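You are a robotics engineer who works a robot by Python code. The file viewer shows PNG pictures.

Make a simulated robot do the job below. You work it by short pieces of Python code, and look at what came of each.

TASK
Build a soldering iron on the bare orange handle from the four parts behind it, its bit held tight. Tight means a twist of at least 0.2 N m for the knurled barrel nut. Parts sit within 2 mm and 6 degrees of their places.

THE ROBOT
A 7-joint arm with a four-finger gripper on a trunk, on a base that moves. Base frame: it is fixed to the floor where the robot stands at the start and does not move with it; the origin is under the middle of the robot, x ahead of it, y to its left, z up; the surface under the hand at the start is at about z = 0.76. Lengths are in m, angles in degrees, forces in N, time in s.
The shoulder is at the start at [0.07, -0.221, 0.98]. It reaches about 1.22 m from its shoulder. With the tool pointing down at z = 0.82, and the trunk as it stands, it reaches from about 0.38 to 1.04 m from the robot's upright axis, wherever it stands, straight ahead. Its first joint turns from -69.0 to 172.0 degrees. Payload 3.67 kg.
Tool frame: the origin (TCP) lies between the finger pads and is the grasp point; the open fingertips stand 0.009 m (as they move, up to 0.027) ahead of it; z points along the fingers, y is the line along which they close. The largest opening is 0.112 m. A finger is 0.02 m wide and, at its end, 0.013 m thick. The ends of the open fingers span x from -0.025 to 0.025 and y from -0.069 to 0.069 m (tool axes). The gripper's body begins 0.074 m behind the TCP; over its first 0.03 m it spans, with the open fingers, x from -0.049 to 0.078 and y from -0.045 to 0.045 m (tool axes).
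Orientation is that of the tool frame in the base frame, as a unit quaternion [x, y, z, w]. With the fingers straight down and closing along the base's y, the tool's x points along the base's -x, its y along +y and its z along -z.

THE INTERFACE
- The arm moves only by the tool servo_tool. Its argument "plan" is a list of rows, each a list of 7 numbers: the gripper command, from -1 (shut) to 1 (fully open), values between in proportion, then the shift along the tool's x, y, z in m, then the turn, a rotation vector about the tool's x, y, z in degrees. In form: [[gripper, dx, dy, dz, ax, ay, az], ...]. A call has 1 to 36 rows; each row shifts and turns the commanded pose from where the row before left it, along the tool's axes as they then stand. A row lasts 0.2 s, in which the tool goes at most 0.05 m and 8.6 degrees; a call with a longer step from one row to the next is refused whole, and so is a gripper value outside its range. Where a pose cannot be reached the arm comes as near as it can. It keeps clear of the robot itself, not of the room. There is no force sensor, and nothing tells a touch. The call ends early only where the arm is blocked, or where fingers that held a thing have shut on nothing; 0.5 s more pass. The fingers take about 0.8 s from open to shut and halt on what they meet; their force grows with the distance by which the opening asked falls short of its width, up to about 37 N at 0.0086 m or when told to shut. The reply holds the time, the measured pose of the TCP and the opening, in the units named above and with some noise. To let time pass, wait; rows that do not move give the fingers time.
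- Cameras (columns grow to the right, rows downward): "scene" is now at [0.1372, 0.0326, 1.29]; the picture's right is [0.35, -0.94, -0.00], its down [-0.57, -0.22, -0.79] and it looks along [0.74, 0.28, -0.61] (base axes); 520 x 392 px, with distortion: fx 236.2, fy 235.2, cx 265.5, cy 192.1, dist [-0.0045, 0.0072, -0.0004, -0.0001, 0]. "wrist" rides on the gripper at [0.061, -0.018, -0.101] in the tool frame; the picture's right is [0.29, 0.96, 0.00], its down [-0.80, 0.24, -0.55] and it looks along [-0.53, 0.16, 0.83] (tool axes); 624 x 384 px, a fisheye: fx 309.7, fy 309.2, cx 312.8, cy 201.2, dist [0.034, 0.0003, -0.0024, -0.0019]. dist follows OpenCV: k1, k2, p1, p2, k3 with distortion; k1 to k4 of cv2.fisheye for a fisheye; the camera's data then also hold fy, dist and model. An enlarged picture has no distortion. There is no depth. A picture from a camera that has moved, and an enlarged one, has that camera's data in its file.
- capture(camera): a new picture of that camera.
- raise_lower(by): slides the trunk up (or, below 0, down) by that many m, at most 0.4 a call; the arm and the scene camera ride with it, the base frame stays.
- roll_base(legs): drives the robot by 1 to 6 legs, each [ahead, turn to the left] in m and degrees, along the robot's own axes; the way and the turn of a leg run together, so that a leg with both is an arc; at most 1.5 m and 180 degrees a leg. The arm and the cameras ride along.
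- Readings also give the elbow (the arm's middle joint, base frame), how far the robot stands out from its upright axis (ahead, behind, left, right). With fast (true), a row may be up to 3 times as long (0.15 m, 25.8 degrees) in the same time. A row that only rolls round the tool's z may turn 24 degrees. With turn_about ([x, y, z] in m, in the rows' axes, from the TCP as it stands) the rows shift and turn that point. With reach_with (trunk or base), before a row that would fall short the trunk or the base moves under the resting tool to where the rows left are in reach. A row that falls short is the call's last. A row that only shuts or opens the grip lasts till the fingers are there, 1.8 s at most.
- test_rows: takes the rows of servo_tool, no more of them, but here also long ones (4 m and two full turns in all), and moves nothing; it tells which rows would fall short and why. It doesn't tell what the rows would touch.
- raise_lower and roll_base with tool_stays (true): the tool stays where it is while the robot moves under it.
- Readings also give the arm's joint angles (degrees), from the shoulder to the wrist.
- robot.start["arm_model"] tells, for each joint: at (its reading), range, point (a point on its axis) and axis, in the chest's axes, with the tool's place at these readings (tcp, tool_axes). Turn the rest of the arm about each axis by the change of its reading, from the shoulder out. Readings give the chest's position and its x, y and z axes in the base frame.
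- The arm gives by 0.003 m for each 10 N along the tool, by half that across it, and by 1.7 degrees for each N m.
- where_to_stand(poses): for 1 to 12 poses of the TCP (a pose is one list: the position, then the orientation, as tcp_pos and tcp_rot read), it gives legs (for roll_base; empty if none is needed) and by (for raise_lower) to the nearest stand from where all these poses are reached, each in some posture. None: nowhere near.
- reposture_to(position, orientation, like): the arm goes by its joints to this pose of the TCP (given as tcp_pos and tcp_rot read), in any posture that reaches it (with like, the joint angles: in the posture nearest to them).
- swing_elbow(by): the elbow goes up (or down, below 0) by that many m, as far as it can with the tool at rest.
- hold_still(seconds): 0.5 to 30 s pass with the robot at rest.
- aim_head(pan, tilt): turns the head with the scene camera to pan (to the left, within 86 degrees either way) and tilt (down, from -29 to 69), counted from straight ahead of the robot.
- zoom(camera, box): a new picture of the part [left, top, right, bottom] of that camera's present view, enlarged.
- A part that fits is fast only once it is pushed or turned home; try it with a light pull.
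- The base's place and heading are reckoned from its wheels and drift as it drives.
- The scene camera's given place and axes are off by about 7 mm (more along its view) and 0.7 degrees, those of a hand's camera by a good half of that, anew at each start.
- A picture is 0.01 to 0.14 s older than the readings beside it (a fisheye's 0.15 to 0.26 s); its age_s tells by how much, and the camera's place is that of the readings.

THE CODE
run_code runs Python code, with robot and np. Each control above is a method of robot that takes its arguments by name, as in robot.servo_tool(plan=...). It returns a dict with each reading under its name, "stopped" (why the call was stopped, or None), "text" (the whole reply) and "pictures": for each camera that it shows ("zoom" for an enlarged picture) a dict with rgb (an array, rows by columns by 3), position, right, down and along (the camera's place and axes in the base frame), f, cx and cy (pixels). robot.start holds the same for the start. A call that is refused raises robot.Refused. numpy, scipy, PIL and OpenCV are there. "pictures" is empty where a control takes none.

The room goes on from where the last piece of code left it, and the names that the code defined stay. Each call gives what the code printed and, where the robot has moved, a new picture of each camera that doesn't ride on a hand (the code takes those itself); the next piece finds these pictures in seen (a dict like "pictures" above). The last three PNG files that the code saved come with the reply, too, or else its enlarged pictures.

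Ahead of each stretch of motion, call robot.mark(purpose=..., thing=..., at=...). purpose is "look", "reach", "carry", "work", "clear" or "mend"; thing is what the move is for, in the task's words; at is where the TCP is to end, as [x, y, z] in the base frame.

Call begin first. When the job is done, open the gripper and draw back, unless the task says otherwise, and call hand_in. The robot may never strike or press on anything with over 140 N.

Request:
begin()

```text
The code runs in /workdir/runs/start0.
clock: 0.0
tcp_pos: [0.6962, -0.2329, 1.1739]
tcp_rot: [0.0, 1.0, 0.0, 0.0]
opening: 0.1123
joint angles: [167.0, 2.6, 1.6, 91.4, -2.9, -75.7, 1.7]
elbow: [0.2227, -0.2463, 1.48]
trunk travel left (down, up): [-0.428, 0.412]
robot x, y, heading: [-0.0013, -0.0018, 0.1]
stands out: [0.745, 0.28, 0.3, 0.31]
chest position: [0.0003, -0.0006, 0.9809]
chest axes: [[1.0, 0.0, -0.0001], [0.0, 1.0, 0.0003], [0.0001, -0.0003, 1.0]]
head pan, tilt: [20.7, 37.6]
at 0 s; pictures: scene
```

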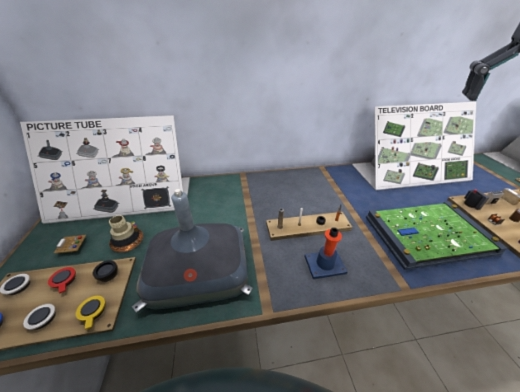

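```python
from PIL import Image
print(robot.start.keys())
print(robot.start['arm_model'])
r=robot.zoom(camera='scene',box=[255,190,365,285])
Image.fromarray(r['pictures']['zoom']['rgb']).save('z1.png')
z1=r['pictures']['zoom']
print({k:v for k,v in z1.items() if k!='rgb'}, z1['rgb'].shape)
r=robot.capture(camera='wrist')
Image.fromarray(r['pictures']['wrist']['rgb']).save('w.png')
print({k:v for k,v in r['pictures']['wrist'].items() if k!='rgb'})
print(r['text'])
```

```text
dict_keys(['stopped', 'text', 'clock', 'tcp_pos', 'tcp_rot', 'opening', 'joint angles', 'elbow', 'trunk travel left (down, up)', 'robot x, y, heading', 'stands out', 'chest position', 'chest axes', 'head pan, tilt', 'pictures', 'arm_model'])
{'at': [167.03, 2.57, 1.57, 91.37, -2.94, -75.74, 1.68], 'range': [[-66.0, 170.0], [-23.0, 147.0], [-147.0, 147.0], [2.0, 144.0], [-164.0, 164.0], [-115.0, 115.0], [-172.0, 172.0]], 'point': [[0.0699, -0.1359, 0.0001], [0.0699, -0.2212, 0.0002], [0.1048, -0.2281, 0.152], [0.222, -0.2433, 0.4983], [0.3798, -0.2406, 0.4958], [0.6961, -0.2313, 0.4155], [0.6961, -0.2313, 0.3605]], 'axis': [[0.0, -1.0, 0.0003], [0.9745, -0.0001, -0.2243], [0.224, -0.0445, 0.9736], [-0.0167, 0.9986, 0.0495], [0.9688, 0.0284, -0.2462], [0.0294, -0.9996, 0.0002], [0.0001, -0.0002, -1.0]], 'slides': [False, False, False, False, False, False, False], 'tcp': [0.6961, -0.2313, 0.194], 'tool_axes': [[-1.0, 0.0, -0.0001], [0.0, 1.0, -0.0002], [0.0001, -0.0002, -1.0]]}
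{'position': array([0.1372, 0.0326, 1.29  ]), 'right': array([ 3.543e-01, -9.351e-01, -3.000e-04]), 'down': array([-0.5713, -0.2162, -0.7918]), 'along': array([ 0.7403,  0.2807, -0.6108]), 'f': 968.3, 'cx': 77.3, 'cy': 8.4, 'age_s': 0.016} (392, 520, 3)
{'position': array([ 0.6355, -0.2504,  1.2751]), 'right': array([-2.882e-01,  9.576e-01,  4.000e-04]), 'down': array([0.798 , 0.2399, 0.5527]), 'along': array([ 0.5292,  0.1597, -0.8334]), 'f': 309.7, 'cx': 312.8, 'cy': 201.2, 'fy': 309.2, 'dist': array([ 0.034 ,  0.0003, -0.0024, -0.0019]), 'model': 'fisheye', 'age_s': 0.205}
taken
at 0 s; pictures: z1.png, w.png
```

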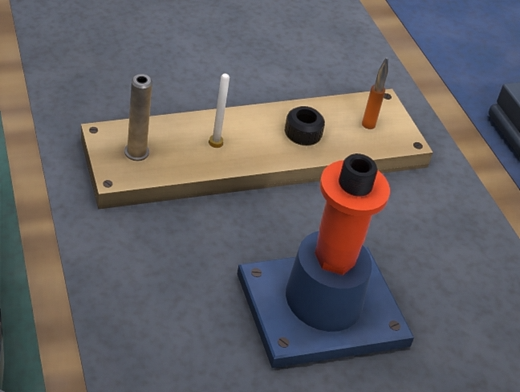

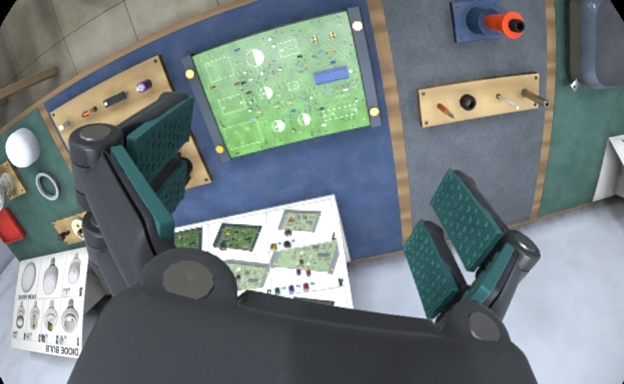

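```python
def zm(cam,box,name=None):
    r=robot.zoom(camera=cam,box=box)
    p=r['pictures']['zoom']
    if name: Image.fromarray(p['rgb']).save(name)
    return p
def info(p): return {k:v for k,v in p.items() if k!='rgb'}
s_a=zm('scene',[270,198,314,231],'a.png')
s_b=zm('scene',[310,198,354,231],'b.png')
s_c=zm('scene',[295,220,371,277],'c.png')
for p in (s_a,s_b,s_c): print(info(p))
```

```text
{'position': array([0.1372, 0.0326, 1.29  ]), 'right': array([ 3.543e-01, -9.351e-01, -3.000e-04]), 'down': array([-0.5713, -0.2162, -0.7918]), 'along': array([ 0.7403,  0.2807, -0.6108]), 'f': 2789.0, 'cx': -52.9, 'cy': -70.2, 'age_s': 0.016}
{'position': array([0.1372, 0.0326, 1.29  ]), 'right': array([ 3.543e-01, -9.351e-01, -3.000e-04]), 'down': array([-0.5713, -0.2162, -0.7918]), 'along': array([ 0.7403,  0.2807, -0.6108]), 'f': 2789.0, 'cx': -526.0, 'cy': -70.2, 'age_s': 0.016}
{'position': array([0.1372, 0.0326, 1.29  ]), 'right': array([ 3.543e-01, -9.351e-01, -3.000e-04]), 'down': array([-0.5713, -0.2162, -0.7918]), 'along': array([ 0.7403,  0.2807, -0.6108]), 'f': 1612.7, 'cx': -201.3, 'cy': -191.5, 'age_s': 0.016}
at 0 s; pictures: a.png, b.png, c.png
```

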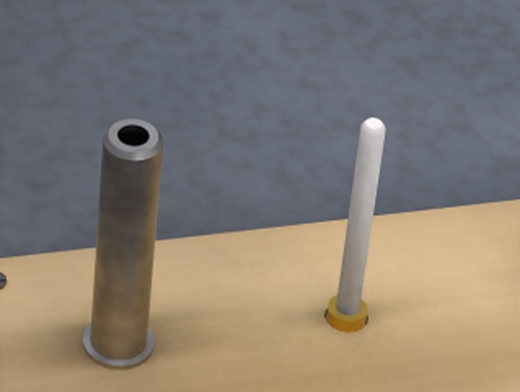

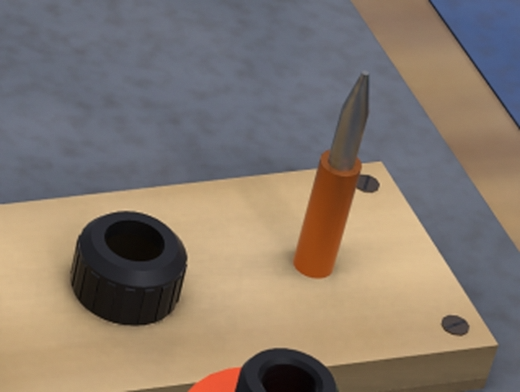

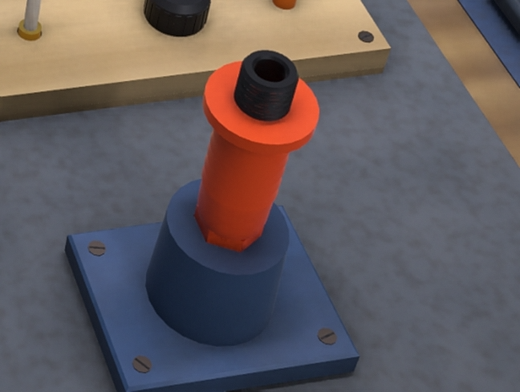

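```python
w_a=zm('wrist',[485,70,560,120],'a.png')
w_b=zm('wrist',[415,80,490,130],'b.png')
w_c=zm('wrist',[445,0,535,55],'c.png')
for p in (w_a,w_b,w_c): print(info(p))
```

```text
{'position': array([ 0.6355, -0.2504,  1.2751]), 'right': array([-2.882e-01,  9.576e-01,  4.000e-04]), 'down': array([0.798 , 0.2399, 0.5527]), 'along': array([ 0.5292,  0.1597, -0.8334]), 'f': 1403.7, 'cx': -881.9, 'cy': 920.2, 'age_s': 0.205}
{'position': array([ 0.6355, -0.2504,  1.2751]), 'right': array([-2.882e-01,  9.576e-01,  4.000e-04]), 'down': array([0.798 , 0.2399, 0.5527]), 'along': array([ 0.5292,  0.1597, -0.8334]), 'f': 1923.8, 'cx': -667.1, 'cy': 987.0, 'age_s': 0.205}
{'position': array([ 0.6355, -0.2504,  1.2751]), 'right': array([-2.882e-01,  9.576e-01,  4.000e-04]), 'down': array([0.798 , 0.2399, 0.5527]), 'along': array([ 0.5292,  0.1597, -0.8334]), 'f': 1171.7, 'cx': -570.8, 'cy': 1169.8, 'age_s': 0.205}
at 0 s; pictures: a.png, b.png, c.png
```

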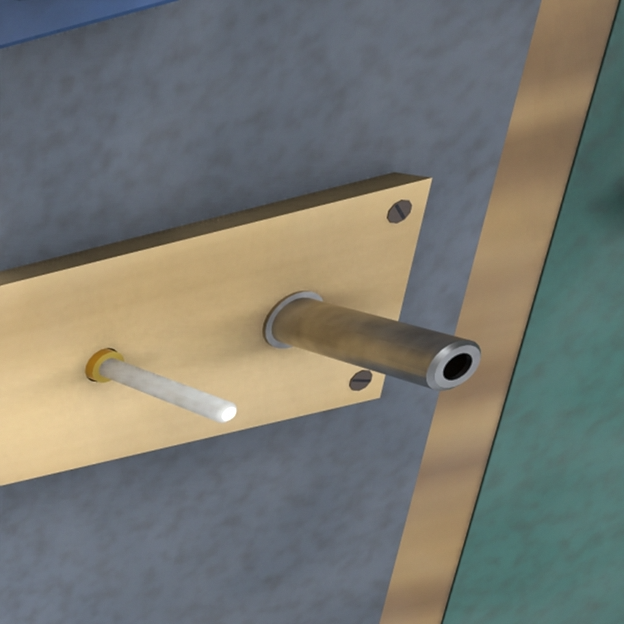

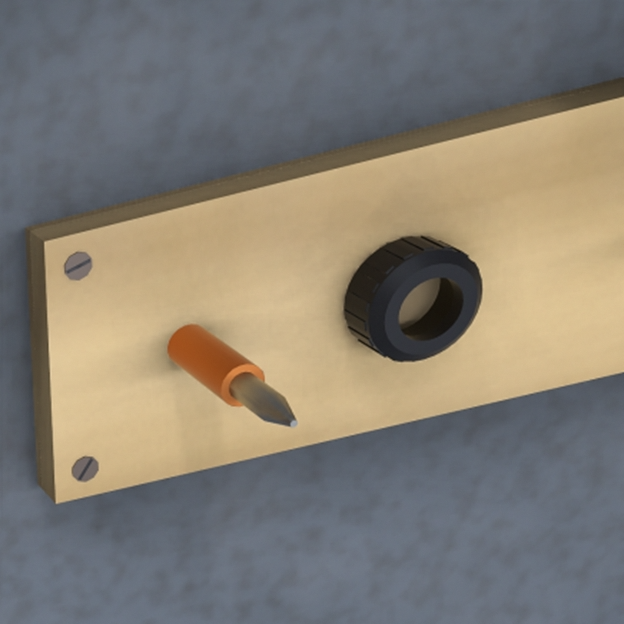

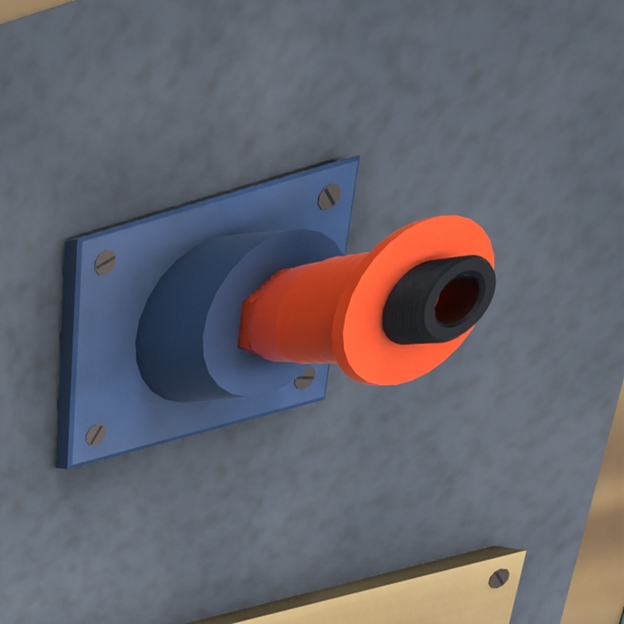

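```python
from scipy.spatial.transform import Rotation as Rot
import cv2
np.set_printoptions(precision=4,suppress=True)
def ray(p,u,v):
    d=np.array(p['along'])+np.array(p['right'])*(u-p['cx'])/p['f']+np.array(p['down'])*(v-p['cy'])/p.get('fy',p['f'])
    return np.array(p['position']),d/np.linalg.norm(d)
def tri(*obs):
    A=np.zeros((3,3));b=np.zeros(3)
    rs=[ray(*o) for o in obs]
    for o,d in rs:
        M=np.eye(3)-np.outer(d,d);A+=M;b+=M@o
    X=np.linalg.solve(A,b)
    return X,[round(float(np.linalg.norm(np.cross(X-o,d))),4) for o,d in rs]
def proj(p,X):
    d=np.array(X)-p['position']
    z=d@p['along']
    return np.array([p['cx']+p['f']*(d@p['right'])/z,p['cy']+p.get('fy',p['f'])*(d@p['down'])/z])
def atz(p,u,v,z):
    o,d=ray(p,u,v);return o+d*(z-o[2])/d[2]
P={
'sleeve_top':((s_a,133.5,134),(w_a,457.5,366)),
'sleeve_bot':((s_a,119,343),(w_a,295,319)),
'heat_top':((s_a,373,124),(w_a,229,411)),
'heat_col':((s_a,348,310),(w_a,107,365)),
'nut_top':((s_b,134.5,240),(w_b,431,307)),
'bit_tip':((s_b,365,74),(w_b,295,424)),
'bit_sh':((s_b,341,163),(w_b,247,389)),
'handle_top':((s_c,270,69),(w_c,459,299)),
'screw_r_far':((s_b,367,184),(w_b,85,468)),
'screw_r_near':((s_b,455,325),(w_b,78,266)),
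'hs_fl':((s_c,97,247),(w_c,304,378)),
'hs_nl':((s_c,142,364),(w_c,329,197)),
'hs_nr':((s_c,326,336),(w_c,105,263)),
}
for k,o in P.items(): print(k,*tri(*o))
```

```text
sleeve_top [0.6129 0.1617 0.8423] [0.0073, 0.0073]
sleeve_bot [0.6126 0.1623 0.772 ] [0.0071, 0.0071]
heat_top [0.6433 0.1103 0.8367] [0.0072, 0.0072]
heat_col [0.6435 0.1106 0.773 ] [0.0072, 0.0072]
nut_top [0.678  0.0523 0.7868] [0.0072, 0.0072]
bit_tip [0.7057 0.0076 0.8351] [0.0063, 0.0063]
bit_sh [0.7058 0.0081 0.8054] [0.0059, 0.0059]
handle_top [0.5393 0.0124 0.889 ] [0.0068, 0.0068]
screw_r_far [ 0.7428 -0.0017  0.7685] [0.0067, 0.0067]
screw_r_near [ 0.6965 -0.0294  0.7688] [0.0067, 0.0067]
hs_fl [0.5434 0.0574 0.767 ] [0.0075, 0.0075]
hs_nl [0.4987 0.0307 0.7669] [0.0073, 0.0073]
hs_nr [ 0.5356 -0.031   0.766 ] [0.0072, 0.0072]
at 0 s; pictures: none, as the robot has not moved
```

```python
g_a=zm('wrist',[390,160,550,330],'a.png')
g_b=zm('wrist',[60,80,230,290],'b.png')
g_c=zm('scene',[430,20,520,110],'c.png')
for p in (g_a,g_b,g_c): print(info(p),p['rgb'].shape)
```

```text
{'position': array([ 0.6355, -0.2504,  1.2751]), 'right': array([-0.2882,  0.9576,  0.0004]), 'down': array([0.798 , 0.2399, 0.5527]), 'along': array([ 0.5292,  0.1597, -0.8334]), 'f': 833.8, 'cx': -213.2, 'cy': 152.6, 'age_s': 0.205} (624, 624, 3)
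{'position': array([ 0.6355, -0.2504,  1.2751]), 'right': array([-0.2882,  0.9576,  0.0004]), 'down': array([0.798 , 0.2399, 0.5527]), 'along': array([ 0.5292,  0.1597, -0.8334]), 'f': 692.1, 'cx': 786.5, 'cy': 364.7, 'age_s': 0.205} (624, 624, 3)
{'position': array([0.1372, 0.0326, 1.29  ]), 'right': array([ 0.3543, -0.9351, -0.0003]), 'down': array([-0.5713, -0.2162, -0.7918]), 'along': array([ 0.7403,  0.2807, -0.6108]), 'f': 1024.2, 'cx': -643.0, 'cy': 746.5, 'age_s': 0.016} (392, 520, 3)
at 0 s; pictures: a.png, b.png, c.png
```

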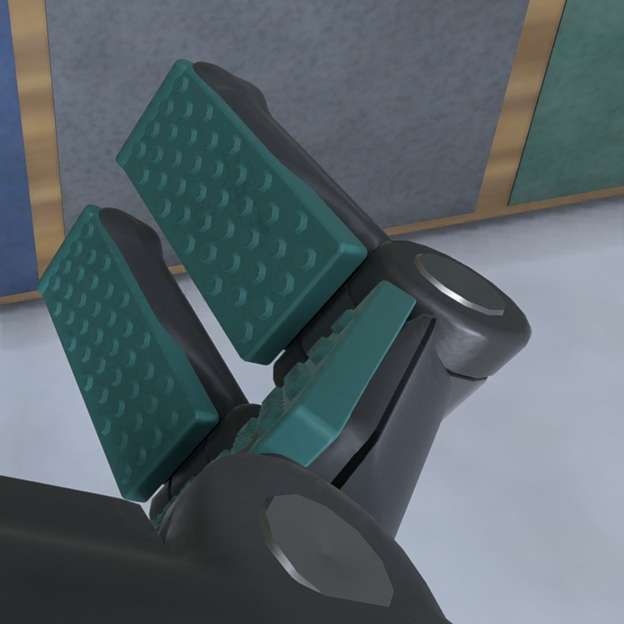

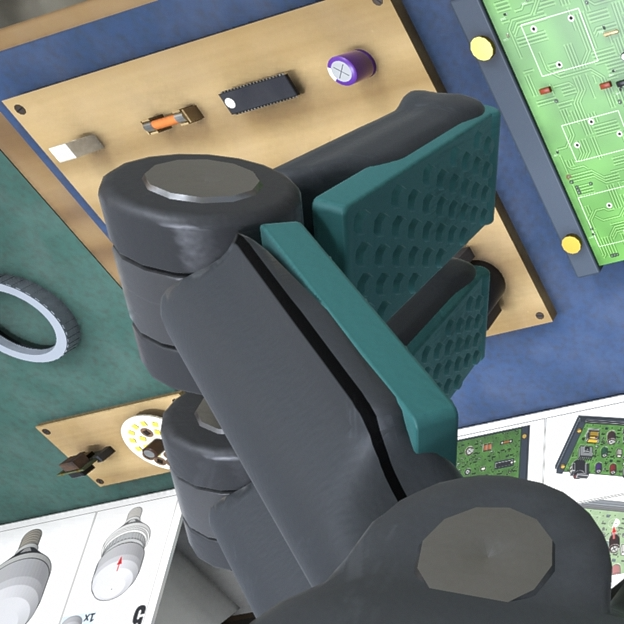

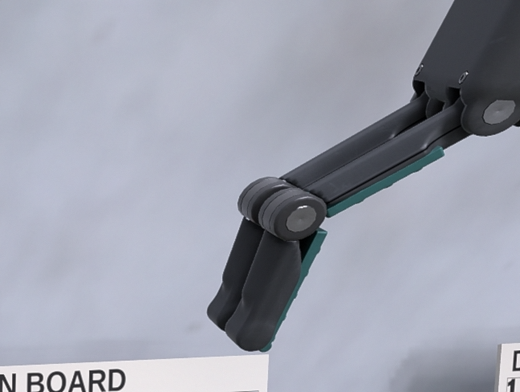

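```python
st=robot.start
T0=np.array(st['tcp_pos']);R0=Rot.from_quat(st['tcp_rot']).as_matrix()
def toolplane(p,u,v,y,T=T0,R=R0,ax=1):
    o,d=ray(p,u,v);o=R.T@(o-T);d=R.T@d
    return o+d*(y-o[ax])/d[ax]
for uv in [(178,62),(117,160),(246,360),(352,250),(88,207),(39,286),(125,498),(205,420)]:
    print('R',uv,toolplane(g_a,*uv,0.056))
for uv in [(497,108),(494,222),(345,210),(487,268),(484,355)]:
    print('L',uv,toolplane(g_b,*uv,-0.056))
def size(p,X,px): return px*((np.array(X)-p['position'])@p['along'])/p['f']
X={k:tri(*o)[0] for k,o in P.items()}
print('sleeve od',size(s_a,X['sleeve_top'],60),'hole',size(s_a,X['sleeve_top'],32),'flange',size(s_a,X['sleeve_bot'],72))
print('heater',size(s_a,X['heat_top'],26),'collar',size(s_a,X['heat_col'],40))
print('nut',size(s_b,X['nut_top'],115)/1.03,'hole',size(s_b,X['nut_top'],60)/1.03)
print('bit',size(s_b,X['bit_sh'],41)/1.04,'tip',size(s_b,X['bit_sh'],28)/1.04)
print('handle thread',size(s_c,X['handle_top'],58)/1.04,'hole',size(s_c,X['handle_top'],33)/1.04,'flange',size(s_c,X['handle_top'],116)/1.02)
```

```text
R (178, 62) [0.022  0.056  0.0114]
R (117, 160) [0.0034 0.056  0.0113]
R (246, 360) [ 0.0047  0.056  -0.0327]
R (352, 250) [ 0.0232  0.056  -0.0337]
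R (88, 207) [-0.0066  0.056   0.0112]
R (39, 286) [-0.0252  0.056   0.011 ]
R (125, 498) [-0.0236  0.056  -0.0326]
R (205, 420) [-0.005  0.056 -0.034]
L (497, 108) [ 0.0194 -0.056   0.02  ]
L (494, 222) [-0.0029 -0.056   0.0227]
L (345, 210) [ 0.0199 -0.056  -0.0282]
L (487, 268) [-0.0118 -0.056   0.0205]
L (484, 355) [-0.0339 -0.056   0.0223]
sleeve od 0.014238686699303022 hole 0.007593966239628278 flange 0.018194330593851723
heater 0.006277358413457223 collar 0.010218574581924754
nut 0.028554349281705135 hole 0.014897921364367897
bit 0.010036895058307052 tip 0.006854464917868231
handle thread 0.018567694238759303 hole 0.010564377756535464 flange 0.03786353334962682
at 0 s; pictures: none, as the robot has not moved
```

```python
from scipy.optimize import least_squares
from scipy import ndimage as ndi
wp=robot.capture(camera='wrist')['pictures']['wrist']
print(robot.capture(camera='wrist').keys())
Cn=R0.T@(wp['position']-T0)
Rn=R0.T@np.c_[wp['right'],wp['down'],wp['along']]
print(Cn,Rn, st['tcp_rot'])
g1=zm('wrist',[395,160,515,280],'a.png')
g2=zm('wrist',[110,85,230,205],'b.png')
g3=zm('wrist',[395,210,515,330],'c.png')
for p in (g1,g2,g3): print(info(p))
```

```text
dict_keys(['stopped', 'text', 'taken', 'pictures'])
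[ 0.0607 -0.0175 -0.1012] [[ 0.2882 -0.798  -0.5292]
 [ 0.9576  0.2399  0.1597]
 [-0.0004 -0.5527  0.8334]] [0.0, 1.0, 0.0, 0.0]
{'position': array([ 0.6355, -0.2504,  1.2751]), 'right': array([-0.2882,  0.9576,  0.0004]), 'down': array([0.798 , 0.2399, 0.5527]), 'along': array([ 0.5292,  0.1597, -0.8334]), 'f': 1256.0, 'cx': -341.4, 'cy': 220.0, 'age_s': 0.205}
{'position': array([ 0.6355, -0.2504,  1.2751]), 'right': array([-0.2882,  0.9576,  0.0004]), 'down': array([0.798 , 0.2399, 0.5527]), 'along': array([ 0.5292,  0.1597, -0.8334]), 'f': 1196.8, 'cx': 950.5, 'cy': 576.0, 'age_s': 0.205}
{'position': array([ 0.6355, -0.2504,  1.2751]), 'right': array([-0.2882,  0.9576,  0.0004]), 'down': array([0.798 , 0.2399, 0.5527]), 'along': array([ 0.5292,  0.1597, -0.8334]), 'f': 1177.7, 'cx': -319.5, 'cy': -6.2, 'age_s': 0.205}
at 0 s; pictures: a.png, b.png, c.png
```

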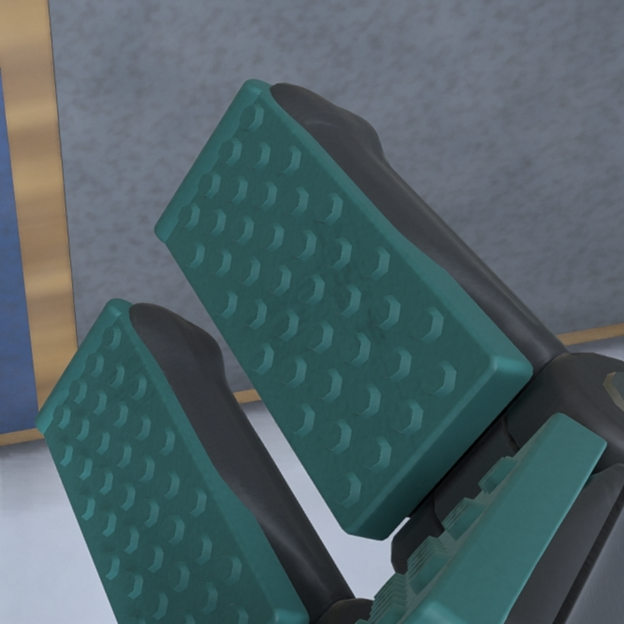

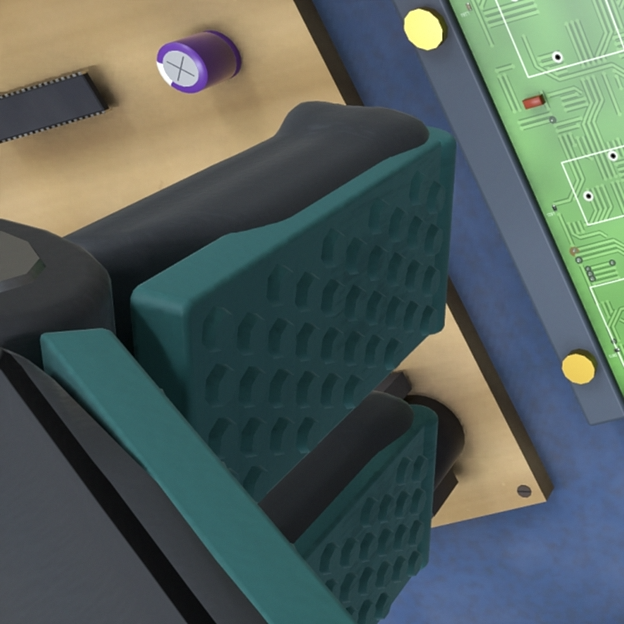

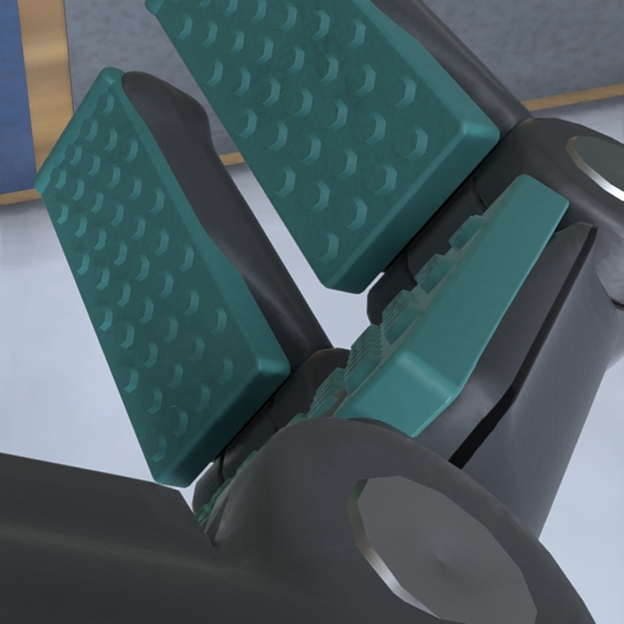

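```python
def cam_dir(p,u,v): return np.array([(u-p['cx'])/p['f'],(v-p['cy'])/p['f']])
cor=[(g1,246,82,1,'o','t',1),(g1,155,232,1,'i','t',1),(g1,343,532,1,'i','b',1),(g1,497,362,1,'o','b',1),
(g1,110,300,-1,'i','t',1),(g1,36,427,-1,'o','t',1),(g3,160,485,-1,'o','b',1),(g3,262,366,-1,'i','b',1),
(g2,453,137,1,'o','t',-1),(g2,443,330,1,'i','t',-1),(g2,187,302,1,'o','b',-1),(g2,437,410,-1,'i','t',-1),(g2,428,568,-1,'o','t',-1)]
def res_f(q):
    C=Cn+q[:3];Rc=Rot.from_rotvec(q[3:6]).as_matrix()@Rn
    xi,xo,zt,zb,yt,yb=q[6:]
    r=[]
    for p,u,v,sx,io,tb,sy in cor:
        Xp=np.array([sx*(xo if io=='o' else xi),sy*(yt if tb=='t' else yb),zt if tb=='t' else zb])
        d=Rc.T@(Xp-C); r+=list((d[:2]/d[2]-cam_dir(p,u,v))*p['f']/2.5)
    r+=list(q[:3]/0.004)+list(q[3:6]/0.007)+[(xi-.0053)/.0005,(xo-.0247)/.0005,(zt-.0087)/.0007,(yt-.0565)/.0007,(yb-.0565)/.002]
    return np.array(r)
s=least_squares(res_f,np.r_[np.zeros(6),.005,.025,.009,-.035,.056,.056])
print(s.x,np.degrees(s.x[3:6]),s.fun.round(1), np.sqrt(np.diag(np.linalg.inv(s.jac.T@s.jac))))

def Rdown(yaw): return Rot.from_euler('z',yaw,degrees=True).as_matrix()@np.diag([-1.,1,-1])
cmd={'p':T0.copy(),'R':R0.copy(),'g':1.0}
def gcmd(w): return float(np.clip(2*w/0.112-1,-1,1))
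def rows_from(poses,grips,c=None):
    c=c or cmd
    p,R=c['p'],c['R'];rows=[]
    for (p2,R2),g in zip(poses,grips):
        rows.append([float(g)]+[float(x) for x in R.T@(p2-p)]+[float(x) for x in Rot.from_matrix(R.T@R2).as_rotvec(degrees=True)])
        p,R=p2,R2
    return rows
def prof(n):
    if n<=2: return np.arange(1,n+1)/n
    w=np.ones(n);w[0]=w[-1]=0.4
    if n>5: w[1]=w[-2]=0.8
    return np.cumsum(w)/w.sum()
def line(p2,R2=None,g=None,step=0.04,astep=8,c=None):
    c=c or cmd
    R2=c['R'] if R2 is None else R2; g=c['g'] if g is None else g
    p2=np.array(p2,float)
    rv=Rot.from_matrix(c['R'].T@R2).as_rotvec()
    L=np.linalg.norm(p2-c['p']);A=np.degrees(np.linalg.norm(rv))
    n=1
    while True:
        ss=prof(n);m=np.diff(np.r_[0,ss]).max()
        if m*L<=step and m*A<=astep: break
        n+=1
    return [(c['p']+(p2-c['p'])*t,c['R']@Rot.from_rotvec(rv*t).as_matrix()) for t in ss],[c['g']+(g-c['g'])*t for t in ss]
log=[]
def run(poses,grips,**kw):
    rows=rows_from(poses,grips)
    r=robot.servo_tool(plan=rows,**kw)
    cmd.update(p=poses[-1][0].copy(),R=poses[-1][1].copy(),g=grips[-1])
    global last
    last=r;log.append((dict(cmd),{k:v for k,v in r.items() if k!='pictures'}))
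    Rm=Rot.from_quat(r['tcp_rot']).as_matrix()
    print('stopped',r['stopped'],'t',r['clock'],'pos',r['tcp_pos'],'err mm',((np.array(r['tcp_pos'])-cmd['p'])*1000).round(1),'rot err',Rot.from_matrix(Rm@cmd['R'].T).as_rotvec(degrees=True).round(2),'open',r['opening'],'q',r['joint angles'])
    return r
ps,gs=line([0.643,0.125,0.90],Rdown(90),gcmd(0.04))
print(robot.test_rows(plan=rows_from(ps,gs))['text'])
```

```text
[ 0.0036 -0.0017 -0.006   0.0023  0.0022  0.0027  0.005   0.0247  0.0089
 -0.0351  0.0559  0.0575] [0.1328 0.1288 0.1545] [ 0.7 -0.1 -0.5  0.5  1.   1.5  0.3 -1.2  0.3  0.9 -0.3 -1.3 -1.6  0.3
  0.1 -1.4  0.8  0.6 -0.3 -0.3 -0.1  0.2 -0.2  1.9 -0.7 -2.   0.9 -0.4
 -1.5  0.3  0.3  0.4 -0.5 -0.   0.3 -0.8  0.5] [0.0007 0.0005 0.0013 0.0029 0.0037 0.002  0.0001 0.0003 0.0007 0.0008
 0.0005 0.0006]
every row is in reach
at 0 s; pictures: scene
```

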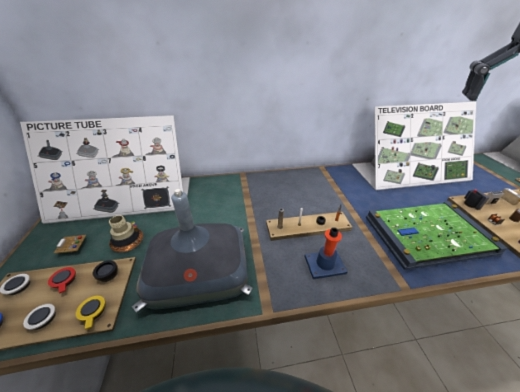

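```python
HE=s.x[:6].copy()
views=[dict(T=T0.copy(),R=R0.copy(),pics=[w_a,w_b,w_c])]
robot.mark(purpose='reach',thing='white heating element',at=[0.643,0.125,0.83])
r=run(*line([0.662,-0.03,1.01],Rdown(60),1.0,step=0.045))
print(r['text']); print(r['pictures'].keys())
wp=robot.capture(camera='wrist')['pictures']['wrist']
Image.fromarray(wp['rgb']).save('w.png');print(info(wp))
Rm=Rot.from_quat(r['tcp_rot']).as_matrix()
print(Rm.T@(wp['position']-r['tcp_pos']))
```

```text
stopped None t 2.5 pos [0.6632, -0.0301, 1.0092] err mm [ 1.2 -0.1 -0.8] rot err [-0.16  0.04  0.  ] open 0.1123 q [159.0, 3.0, 25.1, 104.5, -13.5, -58.4, -30.0]
clock: 2.5
tcp_pos: [0.6632, -0.0301, 1.0092]
tcp_rot: [-0.5, 0.866, -0.001, -0.001]
opening: 0.1123
joint angles: [159.0, 3.0, 25.1, 104.5, -13.5, -58.4, -30.0]
elbow: [0.2884, -0.235, 1.455]
joints allow a turn about the tool's z of: [80.0, -180.0]
trunk travel left (down, up): [-0.428, 0.412]
robot x, y, heading: [-0.0013, -0.0018, 0.1]
stands out: [0.74, 0.28, 0.3, 0.312]
chest position: [0.0005, -0.0008, 0.9809]
chest axes: [[1.0, 0.0, -0.0003], [0.0, 1.0, 0.0006], [0.0003, -0.0006, 1.0]]
head pan, tilt: [20.7, 37.6]
dict_keys([])
{'position': array([ 0.6462, -0.0922,  1.111 ]), 'right': array([-0.9729,  0.2313, -0.0013]), 'down': array([0.1922, 0.8114, 0.5521]), 'along': array([ 0.1288,  0.5369, -0.8338]), 'f': 309.7, 'cx': 312.8, 'cy': 201.2, 'fy': 309.2, 'dist': array([ 0.034 ,  0.0003, -0.0024, -0.0019]), 'model': 'fisheye', 'age_s': 0.196}
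[ 0.0626 -0.0164 -0.1016]
at 2 s; pictures: scene, w.png
```

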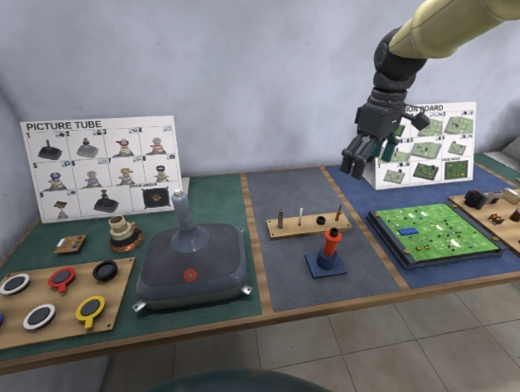

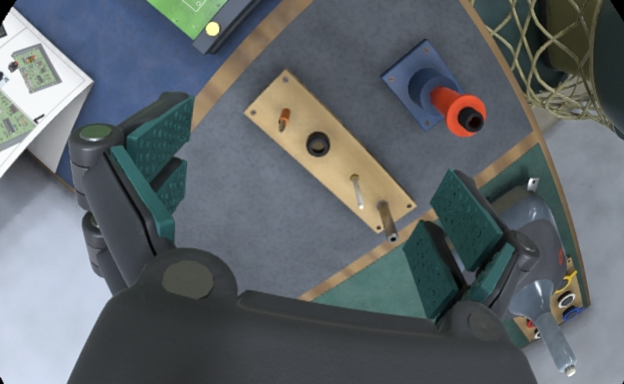

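```python
m_a=zm('wrist',[335,162,425,252],'a.png')
m_b=zm('wrist',[240,65,340,165],'b.png')
m_c=zm('wrist',[380,35,490,145],'c.png')
for p in (m_a,m_b,m_c): print(info(p))
print(info(seen['scene']))
```

```text
{'position': array([ 0.6462, -0.0922,  1.111 ]), 'right': array([-0.9729,  0.2313, -0.0013]), 'down': array([0.1922, 0.8114, 0.5521]), 'along': array([ 0.1288,  0.5369, -0.8338]), 'f': 2024.2, 'cx': -145.8, 'cy': 271.6, 'age_s': 0.196}
{'position': array([ 0.6462, -0.0922,  1.111 ]), 'right': array([-0.9729,  0.2313, -0.0013]), 'down': array([0.1922, 0.8114, 0.5521]), 'along': array([ 0.1288,  0.5369, -0.8338]), 'f': 1741.5, 'cx': 451.9, 'cy': 829.2, 'age_s': 0.196}
{'position': array([ 0.6462, -0.0922,  1.111 ]), 'right': array([-0.9729,  0.2313, -0.0013]), 'down': array([0.1922, 0.8114, 0.5521]), 'along': array([ 0.1288,  0.5369, -0.8338]), 'f': 1288.4, 'cx': -286.8, 'cy': 859.6, 'age_s': 0.196}
{'position': array([0.1374, 0.0322, 1.29  ]), 'right': array([ 0.3542, -0.9352, -0.0007]), 'down': array([-0.5715, -0.2159, -0.7917]), 'along': array([ 0.7402,  0.2808, -0.6109]), 'f': 236.2, 'cx': 265.5, 'cy': 192.1, 'fy': 235.2, 'dist': array([-0.0045,  0.0072, -0.0004, -0.0001,  0.    ]), 'model': 'radial', 'age_s': 0.04}
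at 2 s; pictures: a.png, b.png, c.png
```

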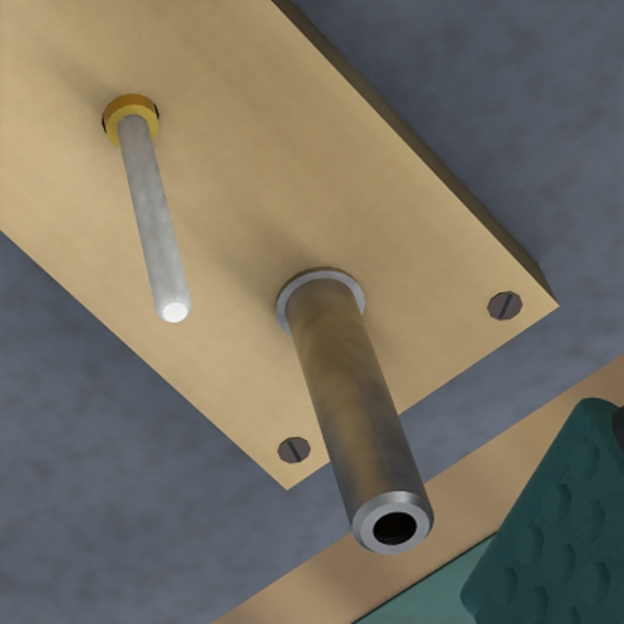

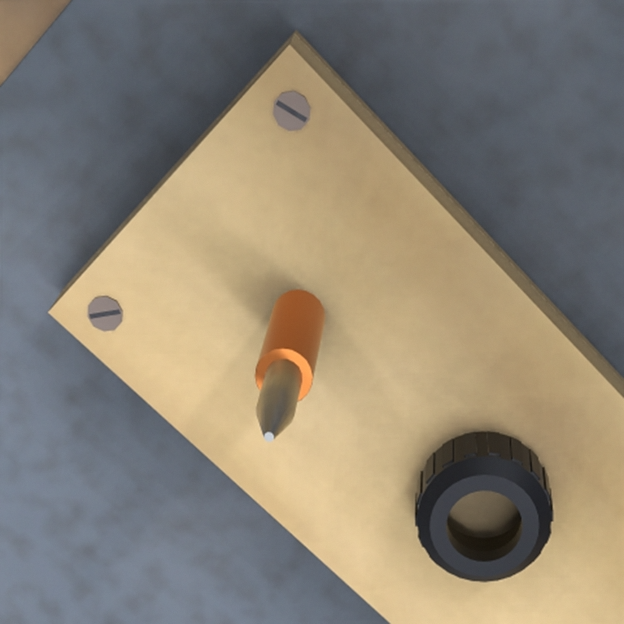

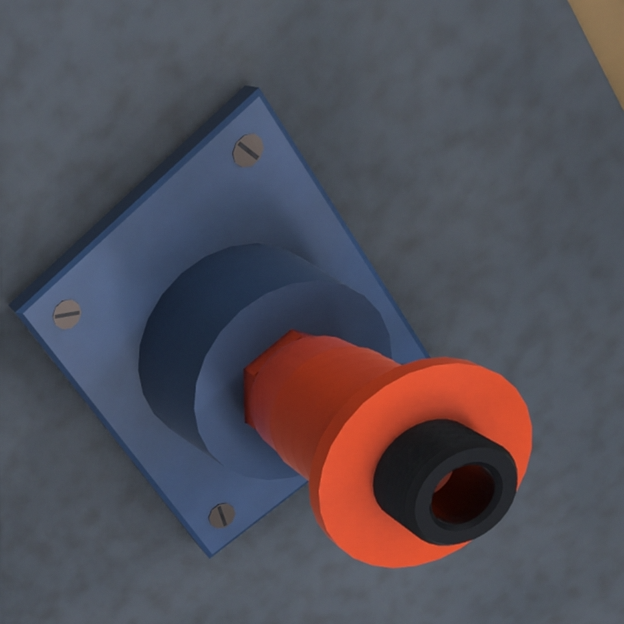

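```python
for p in (w_a,w_b,w_c,m_a,m_b,m_c,g1,g2,g3): p['cam']='wrist'
for p in (s_a,s_b,s_c,z1): p['cam']='scene'
def zm(cam,box,name=None):
    p=robot.zoom(camera=cam,box=[int(round(b)) for b in box])['pictures']['zoom'];p['cam']=cam
    if name: Image.fromarray(p['rgb']).save(name)
    return p
def cap(cam='wrist',name=None):
    p=robot.capture(camera=cam)['pictures'][cam];p['cam']=cam
    if name: Image.fromarray(p['rgb']).save(name)
    return p
def orth(M):
    U,_,V=np.linalg.svd(M);return U@V
def Rc_of(p): return orth(np.c_[p['right'],p['down'],p['along']])
# nominal mount
Rn=orth(Rn); 
Cn=np.array([0.061,-0.018,-0.101])
CAL={'wrist':np.r_[HE[:3]+np.array([0.0607,-0.0175,-0.1012])-Cn,HE[3:]],'scene':np.zeros(6)}
def toolpose(p):
    R=Rc_of(p)@Rn.T; return p['position']-R@Cn,R
def campose(p,cal=None):
    cal=cal or CAL;q=cal[p['cam']]
    if p['cam']=='wrist':
        T,R=toolpose(p);return T+R@(Cn+q[:3]),R@Rot.from_rotvec(q[3:]).as_matrix()@Rn
    return p['position']+q[:3],Rot.from_rotvec(q[3:]).as_matrix()@Rc_of(p)
def proj(p,X,cal=None):
    C,Rc=campose(p,cal);d=(np.array(X)-C)@Rc
    xy=d[...,:2]/d[...,2:]
    if p.get('model')=='fisheye':
        r=np.linalg.norm(xy,axis=-1,keepdims=True);t=np.arctan(r);k=p['dist']
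        xy=xy/r*t*(1+k[0]*t**2+k[1]*t**4+k[2]*t**6+k[3]*t**8)
    return xy*[p['f'],p.get('fy',p['f'])]+[p['cx'],p['cy']]
def ray(p,u,v):
    C,Rc=campose(p);d=Rc@np.r_[cam_dir(p,u,v),1];return C,d/np.linalg.norm(d)
OBS={k:list(v) for k,v in P.items()}
OBS['screw_l_near']=[(w_a,399.5,211.5),(m_a,505,305.5),(z1,107.5,183.5)]
OBS['screw_l_far']=[(w_a,360,380),(m_a,294,450),(z1,93,130)]
for k,o in {'sleeve_top':(m_a,395,527),'sleeve_bot':(m_a,320,305),'heat_top':(m_a,174.5,312),'heat_col':(m_a,132.5,127),'nut_top':(m_b,484.5,526),'bit_tip':(m_b,269,436.5),'bit_sh':(m_b,284,377),'screw_r_far':(m_b,105,313.5),'screw_r_near':(m_b,292,110.5),'handle_top':(m_c,463,493),'hs_nl':(m_c,248,151),'hs_nr':(m_c,67,314.5)}.items(): OBS[k].append(o)
OBS['hs_fr']=[(w_c,95.5,435.5),(m_c,221.5,516)]
def bundle(verbose=True):
    keys=list(OBS);X0=np.array([tri(*OBS[k])[0] for k in keys])
    def f(q):
        cal={'wrist':q[:6],'scene':q[6:12]};Xs=q[18:].reshape(-1,3);r=[]
        for k,Xk in zip(keys,Xs):
            for p,u,v in OBS[k]: r+=list((proj(p,Xk,cal)-[u,v])/(1.0 if ('screw' in k or 'hs_' in k or k in('sleeve_top','bit_tip','handle_top')) else 2.0))
        C=Cn+q[:3];Rc=Rot.from_rotvec(q[3:6]).as_matrix()@Rn
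        xi,xo,zt,zb,yt,yb=q[12:18]
        for p,u,v,sx,io,tb,sy in cor:
            Xp=np.array([sx*(xo if io=='o' else xi),sy*(yt if tb=='t' else yb),zt if tb=='t' else zb])
            d=Rc.T@(Xp-C); r+=list((d[:2]/d[2]-cam_dir(p,u,v))*p['f']/3)
        r+=list(q[:3]/0.004)+list(q[3:6]/0.007)+[(xi-.0053)/.0005,(xo-.0247)/.0005,(zt-.0087)/.0007,(yt-.0565)/.0007,(yb-.0565)/.002]
        r+=list(q[6:9]/0.008)+list(q[9:12]/0.012)
        return np.array(r)
    s=least_squares(f,np.r_[CAL['wrist'],CAL['scene'],.005,.025,.009,-.035,.056,.056,X0.ravel()],loss='soft_l1',x_scale=0.001)
    sd=np.sqrt(np.diag(np.linalg.inv(s.jac.T@s.jac)))
    CAL['wrist']=s.x[:6];CAL['scene']=s.x[6:12]
    print('cal',CAL,'sd',sd[:12])
    Xs=dict(zip(keys,s.x[18:].reshape(-1,3)))
    if verbose:
        for i,k in enumerate(keys): print(k,Xs[k],sd[18+3*i:21+3*i],[tuple((proj(p,Xs[k])-[u,v]).round(1).tolist()) for p,u,v in OBS[k]])
    return Xs
X=bundle()
print(toolpose(w_a)[0],toolpose(m_a)[0])
```

```text
cal {'wrist': array([ 0.0025, -0.0013, -0.0041, -0.0008, -0.0003,  0.0011]), 'scene': array([-0.0098, -0.0123, -0.0025, -0.0062, -0.0031,  0.0059])} sd [0.0009 0.0003 0.0014 0.001  0.0018 0.0022 0.0036 0.0025 0.003  0.0032
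 0.0057 0.0032]
sleeve_top [0.6082 0.1549 0.8432] [0.0005 0.0012 0.0022] [(0.4, 0.7), (0.2, -0.2), (-0.3, 0.5)]
sleeve_bot [0.6079 0.1555 0.773 ] [0.0006 0.0013 0.0025] [(-1.0, -1.5), (-0.8, -0.2), (0.5, -0.8)]
heat_top [0.6389 0.1037 0.838 ] [0.0004 0.0011 0.0023] [(-0.2, -0.2), (0.1, 1.6), (0.6, -0.7)]
heat_col [0.6388 0.104  0.7747] [0.0005 0.0011 0.0025] [(-0.9, -0.9), (0.6, 0.8), (0.2, -2.0)]
nut_top [0.6731 0.0455 0.7887] [0.0004 0.001  0.0025] [(0.3, 0.7), (0.8, 1.3), (0.1, -0.5)]
bit_tip [0.7005 0.0007 0.8374] [0.0003 0.0009 0.0023] [(-0.3, -0.6), (-0.7, -1.4), (-0.1, 0.3)]
bit_sh [0.7004 0.0009 0.8078] [0.0005 0.0009 0.0025] [(-0.4, -1.4), (-2.5, -3.9), (0.0, 1.0)]
handle_top [0.5343 0.0054 0.8902] [0.0005 0.0008 0.0019] [(-0.0, -0.1), (-2.8, -0.2), (0.5, 0.8)]
screw_r_far [ 0.7377 -0.0085  0.771 ] [0.0005 0.0009 0.0026] [(0.0, 0.1), (0.2, 0.5), (0.1, -0.2)]
screw_r_near [ 0.6911 -0.0362  0.7713] [0.0003 0.0008 0.0025] [(0.6, 0.4), (0.4, -0.6), (-0.7, 0.5)]
hs_fl [0.5381 0.0503 0.7687] [0.0005 0.0008 0.0023] [(0.0, 0.0), (0.0, 0.0)]
hs_nl [0.4935 0.0232 0.768 ] [0.0006 0.0009 0.0024] [(0.6, 0.6), (-3.5, 0.6), (146.2, 223.5)]
hs_nr [0.5508 0.0039 0.7181] [0.0008 0.0009 0.0026] [(-124.5, -0.5), (-0.6, 112.5), (48.0, -1.3)]
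screw_l_near [0.5712 0.1649 0.7725] [0.0006 0.0013 0.0025] [(0.4, -0.2), (-0.3, -0.1), (0.1, 0.0)]
screw_l_far [0.6176 0.193  0.772 ] [0.0006 0.0015 0.0026] [(1.2, 0.2), (-0.4, -0.5), (0.1, 0.2)]
hs_fr [0.5648 0.0147 0.8538] [0.0006 0.0011 0.0029] [(224.8, -0.3), (-1.2, -0.6)]
[ 0.6965 -0.2324  1.1741] [ 0.6614 -0.0305  1.01  ]
at 2 s; pictures: none, as the robot has not moved
```

```python
OBS['hs_nl']=OBS['hs_nl'][:2]
OBS['hs_nr'][2]=(m_c,248,151)
OBS['hs_fr'][1]=(m_c,67,314.5)
OBS['hs_fl'].append((m_c,221.5,516))
X=bundle()
def zat(cam,Xp,half,name=None,full=None):
    full=full or cap(cam)
    u,v=proj(full,Xp)
    H,W=full['rgb'].shape[:2]
    hx=half*(520/392 if cam=='scene' else 1)
    u=np.clip(u,hx,W-hx);v=np.clip(v,half,H-half)
    return zm(cam,[u-hx,v-half,u+hx,v+half],name)
h1=zat('wrist',X['handle_top'],25,'a.png')
h2=zat('scene',X['handle_top']-[0,0,0.008],12,'b.png')
h3=zat('scene',X['heat_col'],8,'c.png')
```

```text
cal {'wrist': array([ 0.002 , -0.001 , -0.0037,  0.0003,  0.0018,  0.0029]), 'scene': array([-0.009 , -0.0098, -0.0027, -0.009 , -0.0018,  0.0035])} sd [0.0009 0.0003 0.0014 0.001  0.0017 0.0023 0.0032 0.0025 0.0025 0.0032
 0.0053 0.003 ]
sleeve_top [0.6086 0.1549 0.8422] [0.0005 0.0012 0.0022] [(0.4, 0.8), (0.0, -0.2), (-0.2, 0.7)]
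sleeve_bot [0.6082 0.1554 0.7721] [0.0006 0.0012 0.0025] [(-1.0, -1.5), (-1.2, 0.0), (0.8, -0.7)]
heat_top [0.6391 0.1037 0.8371] [0.0005 0.0011 0.0023] [(-0.2, -0.1), (0.2, 1.8), (0.6, -0.7)]
heat_col [0.639  0.1038 0.7738] [0.0005 0.0011 0.0025] [(-0.9, -1.0), (0.4, 1.1), (0.4, -2.0)]
nut_top [0.6732 0.0453 0.7879] [0.0004 0.001  0.0025] [(0.3, 0.7), (0.7, 1.7), (0.3, -0.6)]
bit_tip [0.7006 0.0006 0.8366] [0.0003 0.0009 0.0023] [(-0.3, -0.5), (-0.3, -1.0), (-0.2, 0.1)]
bit_sh [0.7005 0.0008 0.807 ] [0.0005 0.0009 0.0025] [(-0.5, -1.4), (-2.4, -3.4), (0.0, 0.9)]
handle_top [0.5344 0.0058 0.8896] [0.0004 0.0008 0.0019] [(0.3, 0.1), (-2.3, -0.2), (0.5, 1.1)]
screw_r_far [ 0.7377 -0.0088  0.7703] [0.0005 0.0009 0.0026] [(-0.1, 0.0), (0.1, 1.1), (0.4, -0.5)]
screw_r_near [ 0.691  -0.0365  0.7707] [0.0003 0.0007 0.0025] [(0.5, 0.5), (0.3, -0.1), (-0.3, 0.3)]
hs_fl [0.5382 0.0505 0.7682] [0.0005 0.0008 0.0022] [(-0.2, -0.0), (0.3, 0.3), (-0.0, -0.5)]
hs_nl [0.4932 0.0238 0.7684] [0.0005 0.0007 0.0022] [(-0.2, -0.3), (-0.2, -0.2)]
hs_nr [ 0.53   -0.0378  0.7678] [0.0004 0.0005 0.0022] [(0.1, 0.1), (0.4, 0.0), (-0.2, -0.1)]
screw_l_near [0.5714 0.1649 0.7716] [0.0006 0.0012 0.0025] [(-0.2, 0.0), (0.1, 0.1), (0.0, 0.1)]
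screw_l_far [0.618  0.1929 0.771 ] [0.0006 0.0014 0.0026] [(0.6, 0.4), (-0.1, -0.4), (0.1, 0.2)]
hs_fr [ 0.5748 -0.0113  0.7676] [0.0004 0.0008 0.0029] [(0.3, -0.3), (-0.4, -0.1)]
at 2 s; pictures: a.png, b.png, c.png
```

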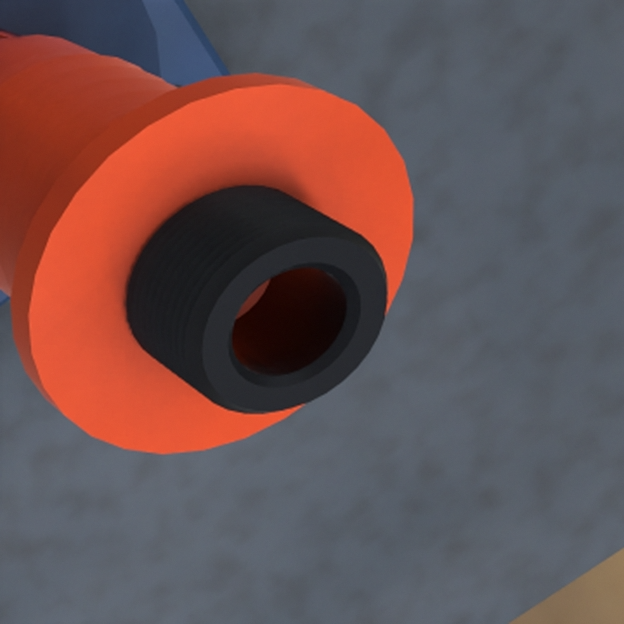

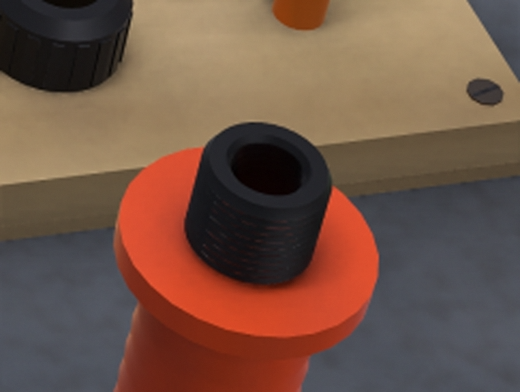

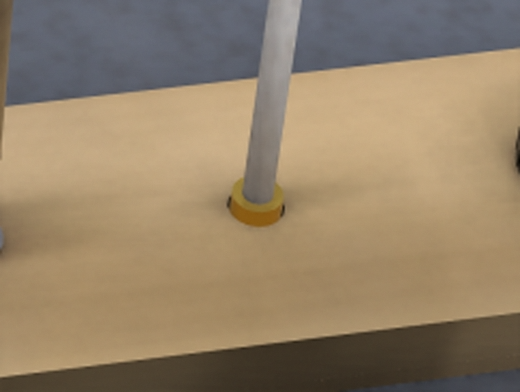

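```python
robot.mark(purpose='reach',thing='white heating element',at=[0.639,0.119,0.832])
def spline(pts,R2=None,g=None,step=0.04,astep=8,rfrac=1.0,r0=0.0,gfrac=None,g0=0.0,c=None,blend=0.03):
    # polyline with rounded corners, eased at both ends
    c=c or cmd
    R2=c['R'] if R2 is None else R2; g=c['g'] if g is None else g; gfrac=gfrac or rfrac
    W=[c['p']]+[np.array(p,float) for p in pts]
    dense=[W[0]]
    for i in range(1,len(W)-1):
        a,b=W[i-1]-W[i],W[i+1]-W[i]
        bl=blend[i-1] if hasattr(blend,'__len__') else blend
        A=W[i]+a/np.linalg.norm(a)*min(bl,np.linalg.norm(a)*(0.9 if i==1 else 0.5));B=W[i]+b/np.linalg.norm(b)*min(bl,np.linalg.norm(b)*(0.9 if i==len(W)-2 else 0.5))
        dense+=[(1-t)**2*A+2*t*(1-t)*W[i]+t*t*B for t in np.linspace(0,1,15)]
    dense=np.array(dense+[W[-1]]);sl=np.r_[0,np.cumsum(np.linalg.norm(np.diff(dense,axis=0),axis=1))]
    rv=Rot.from_matrix(c['R'].T@R2).as_rotvec();A=np.degrees(np.linalg.norm(rv))/(rfrac-r0);n=1
    while True:
        ss=prof(n);m=np.diff(np.r_[0,ss]).max()
        if m*sl[-1]<=step and m*A<=astep: break
        n+=1
    ps=[(np.array([np.interp(t*sl[-1],sl,dense[:,k]) for k in range(3)]),c['R']@Rot.from_rotvec(rv*np.clip((t-r0)/(rfrac-r0),0,1)).as_matrix()) for t in ss]
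    return ps,[c['g']+(g-c['g'])*float(np.clip((t-g0)/(gfrac-g0),0,1)) for t in ss]
r=run(*spline([[0.639,0.1187,0.92],[0.639,0.1187,0.873]],Rdown(90),gcmd(0.023),rfrac=0.8,gfrac=0.7))
def where():
    global wp
    wp=cap('wrist','w.png');T,R=toolpose(wp)
    print('cam-derived tcp',T,'err mm',((T-cmd['p'])*1000).round(2),'rot err',Rot.from_matrix(R@cmd['R'].T).as_rotvec(degrees=True).round(2))
    return T,R
T,R=where()
p_a=zat('wrist',(X['heat_top']+X['heat_col'])/2,55,'a.png',wp)
p_b=zat('wrist',X['nut_top'],50,'b.png',wp)
for k in ('heat_top','heat_col'): print(k,proj(p_a,X[k]))
print(proj(p_b,X['nut_top']))
```

```text
stopped None t 4.6 pos [0.6402, 0.1212, 0.8734] err mm [1.2 2.5 0.4] rot err [ 0.    0.16 -0.32] open 0.0229 q [146.7, -5.6, 36.0, 103.9, -20.2, -47.5, -42.2]
cam-derived tcp [0.64   0.1201 0.8733] err mm [1.05 1.42 0.27] rot err [ 0.2   0.19 -0.26]
heat_top [319.495  431.8519]
heat_col [303.3708 257.573 ]
[315.4497 -37.0508]
at 5 s; pictures: scene, w.png, a.png, b.png
```

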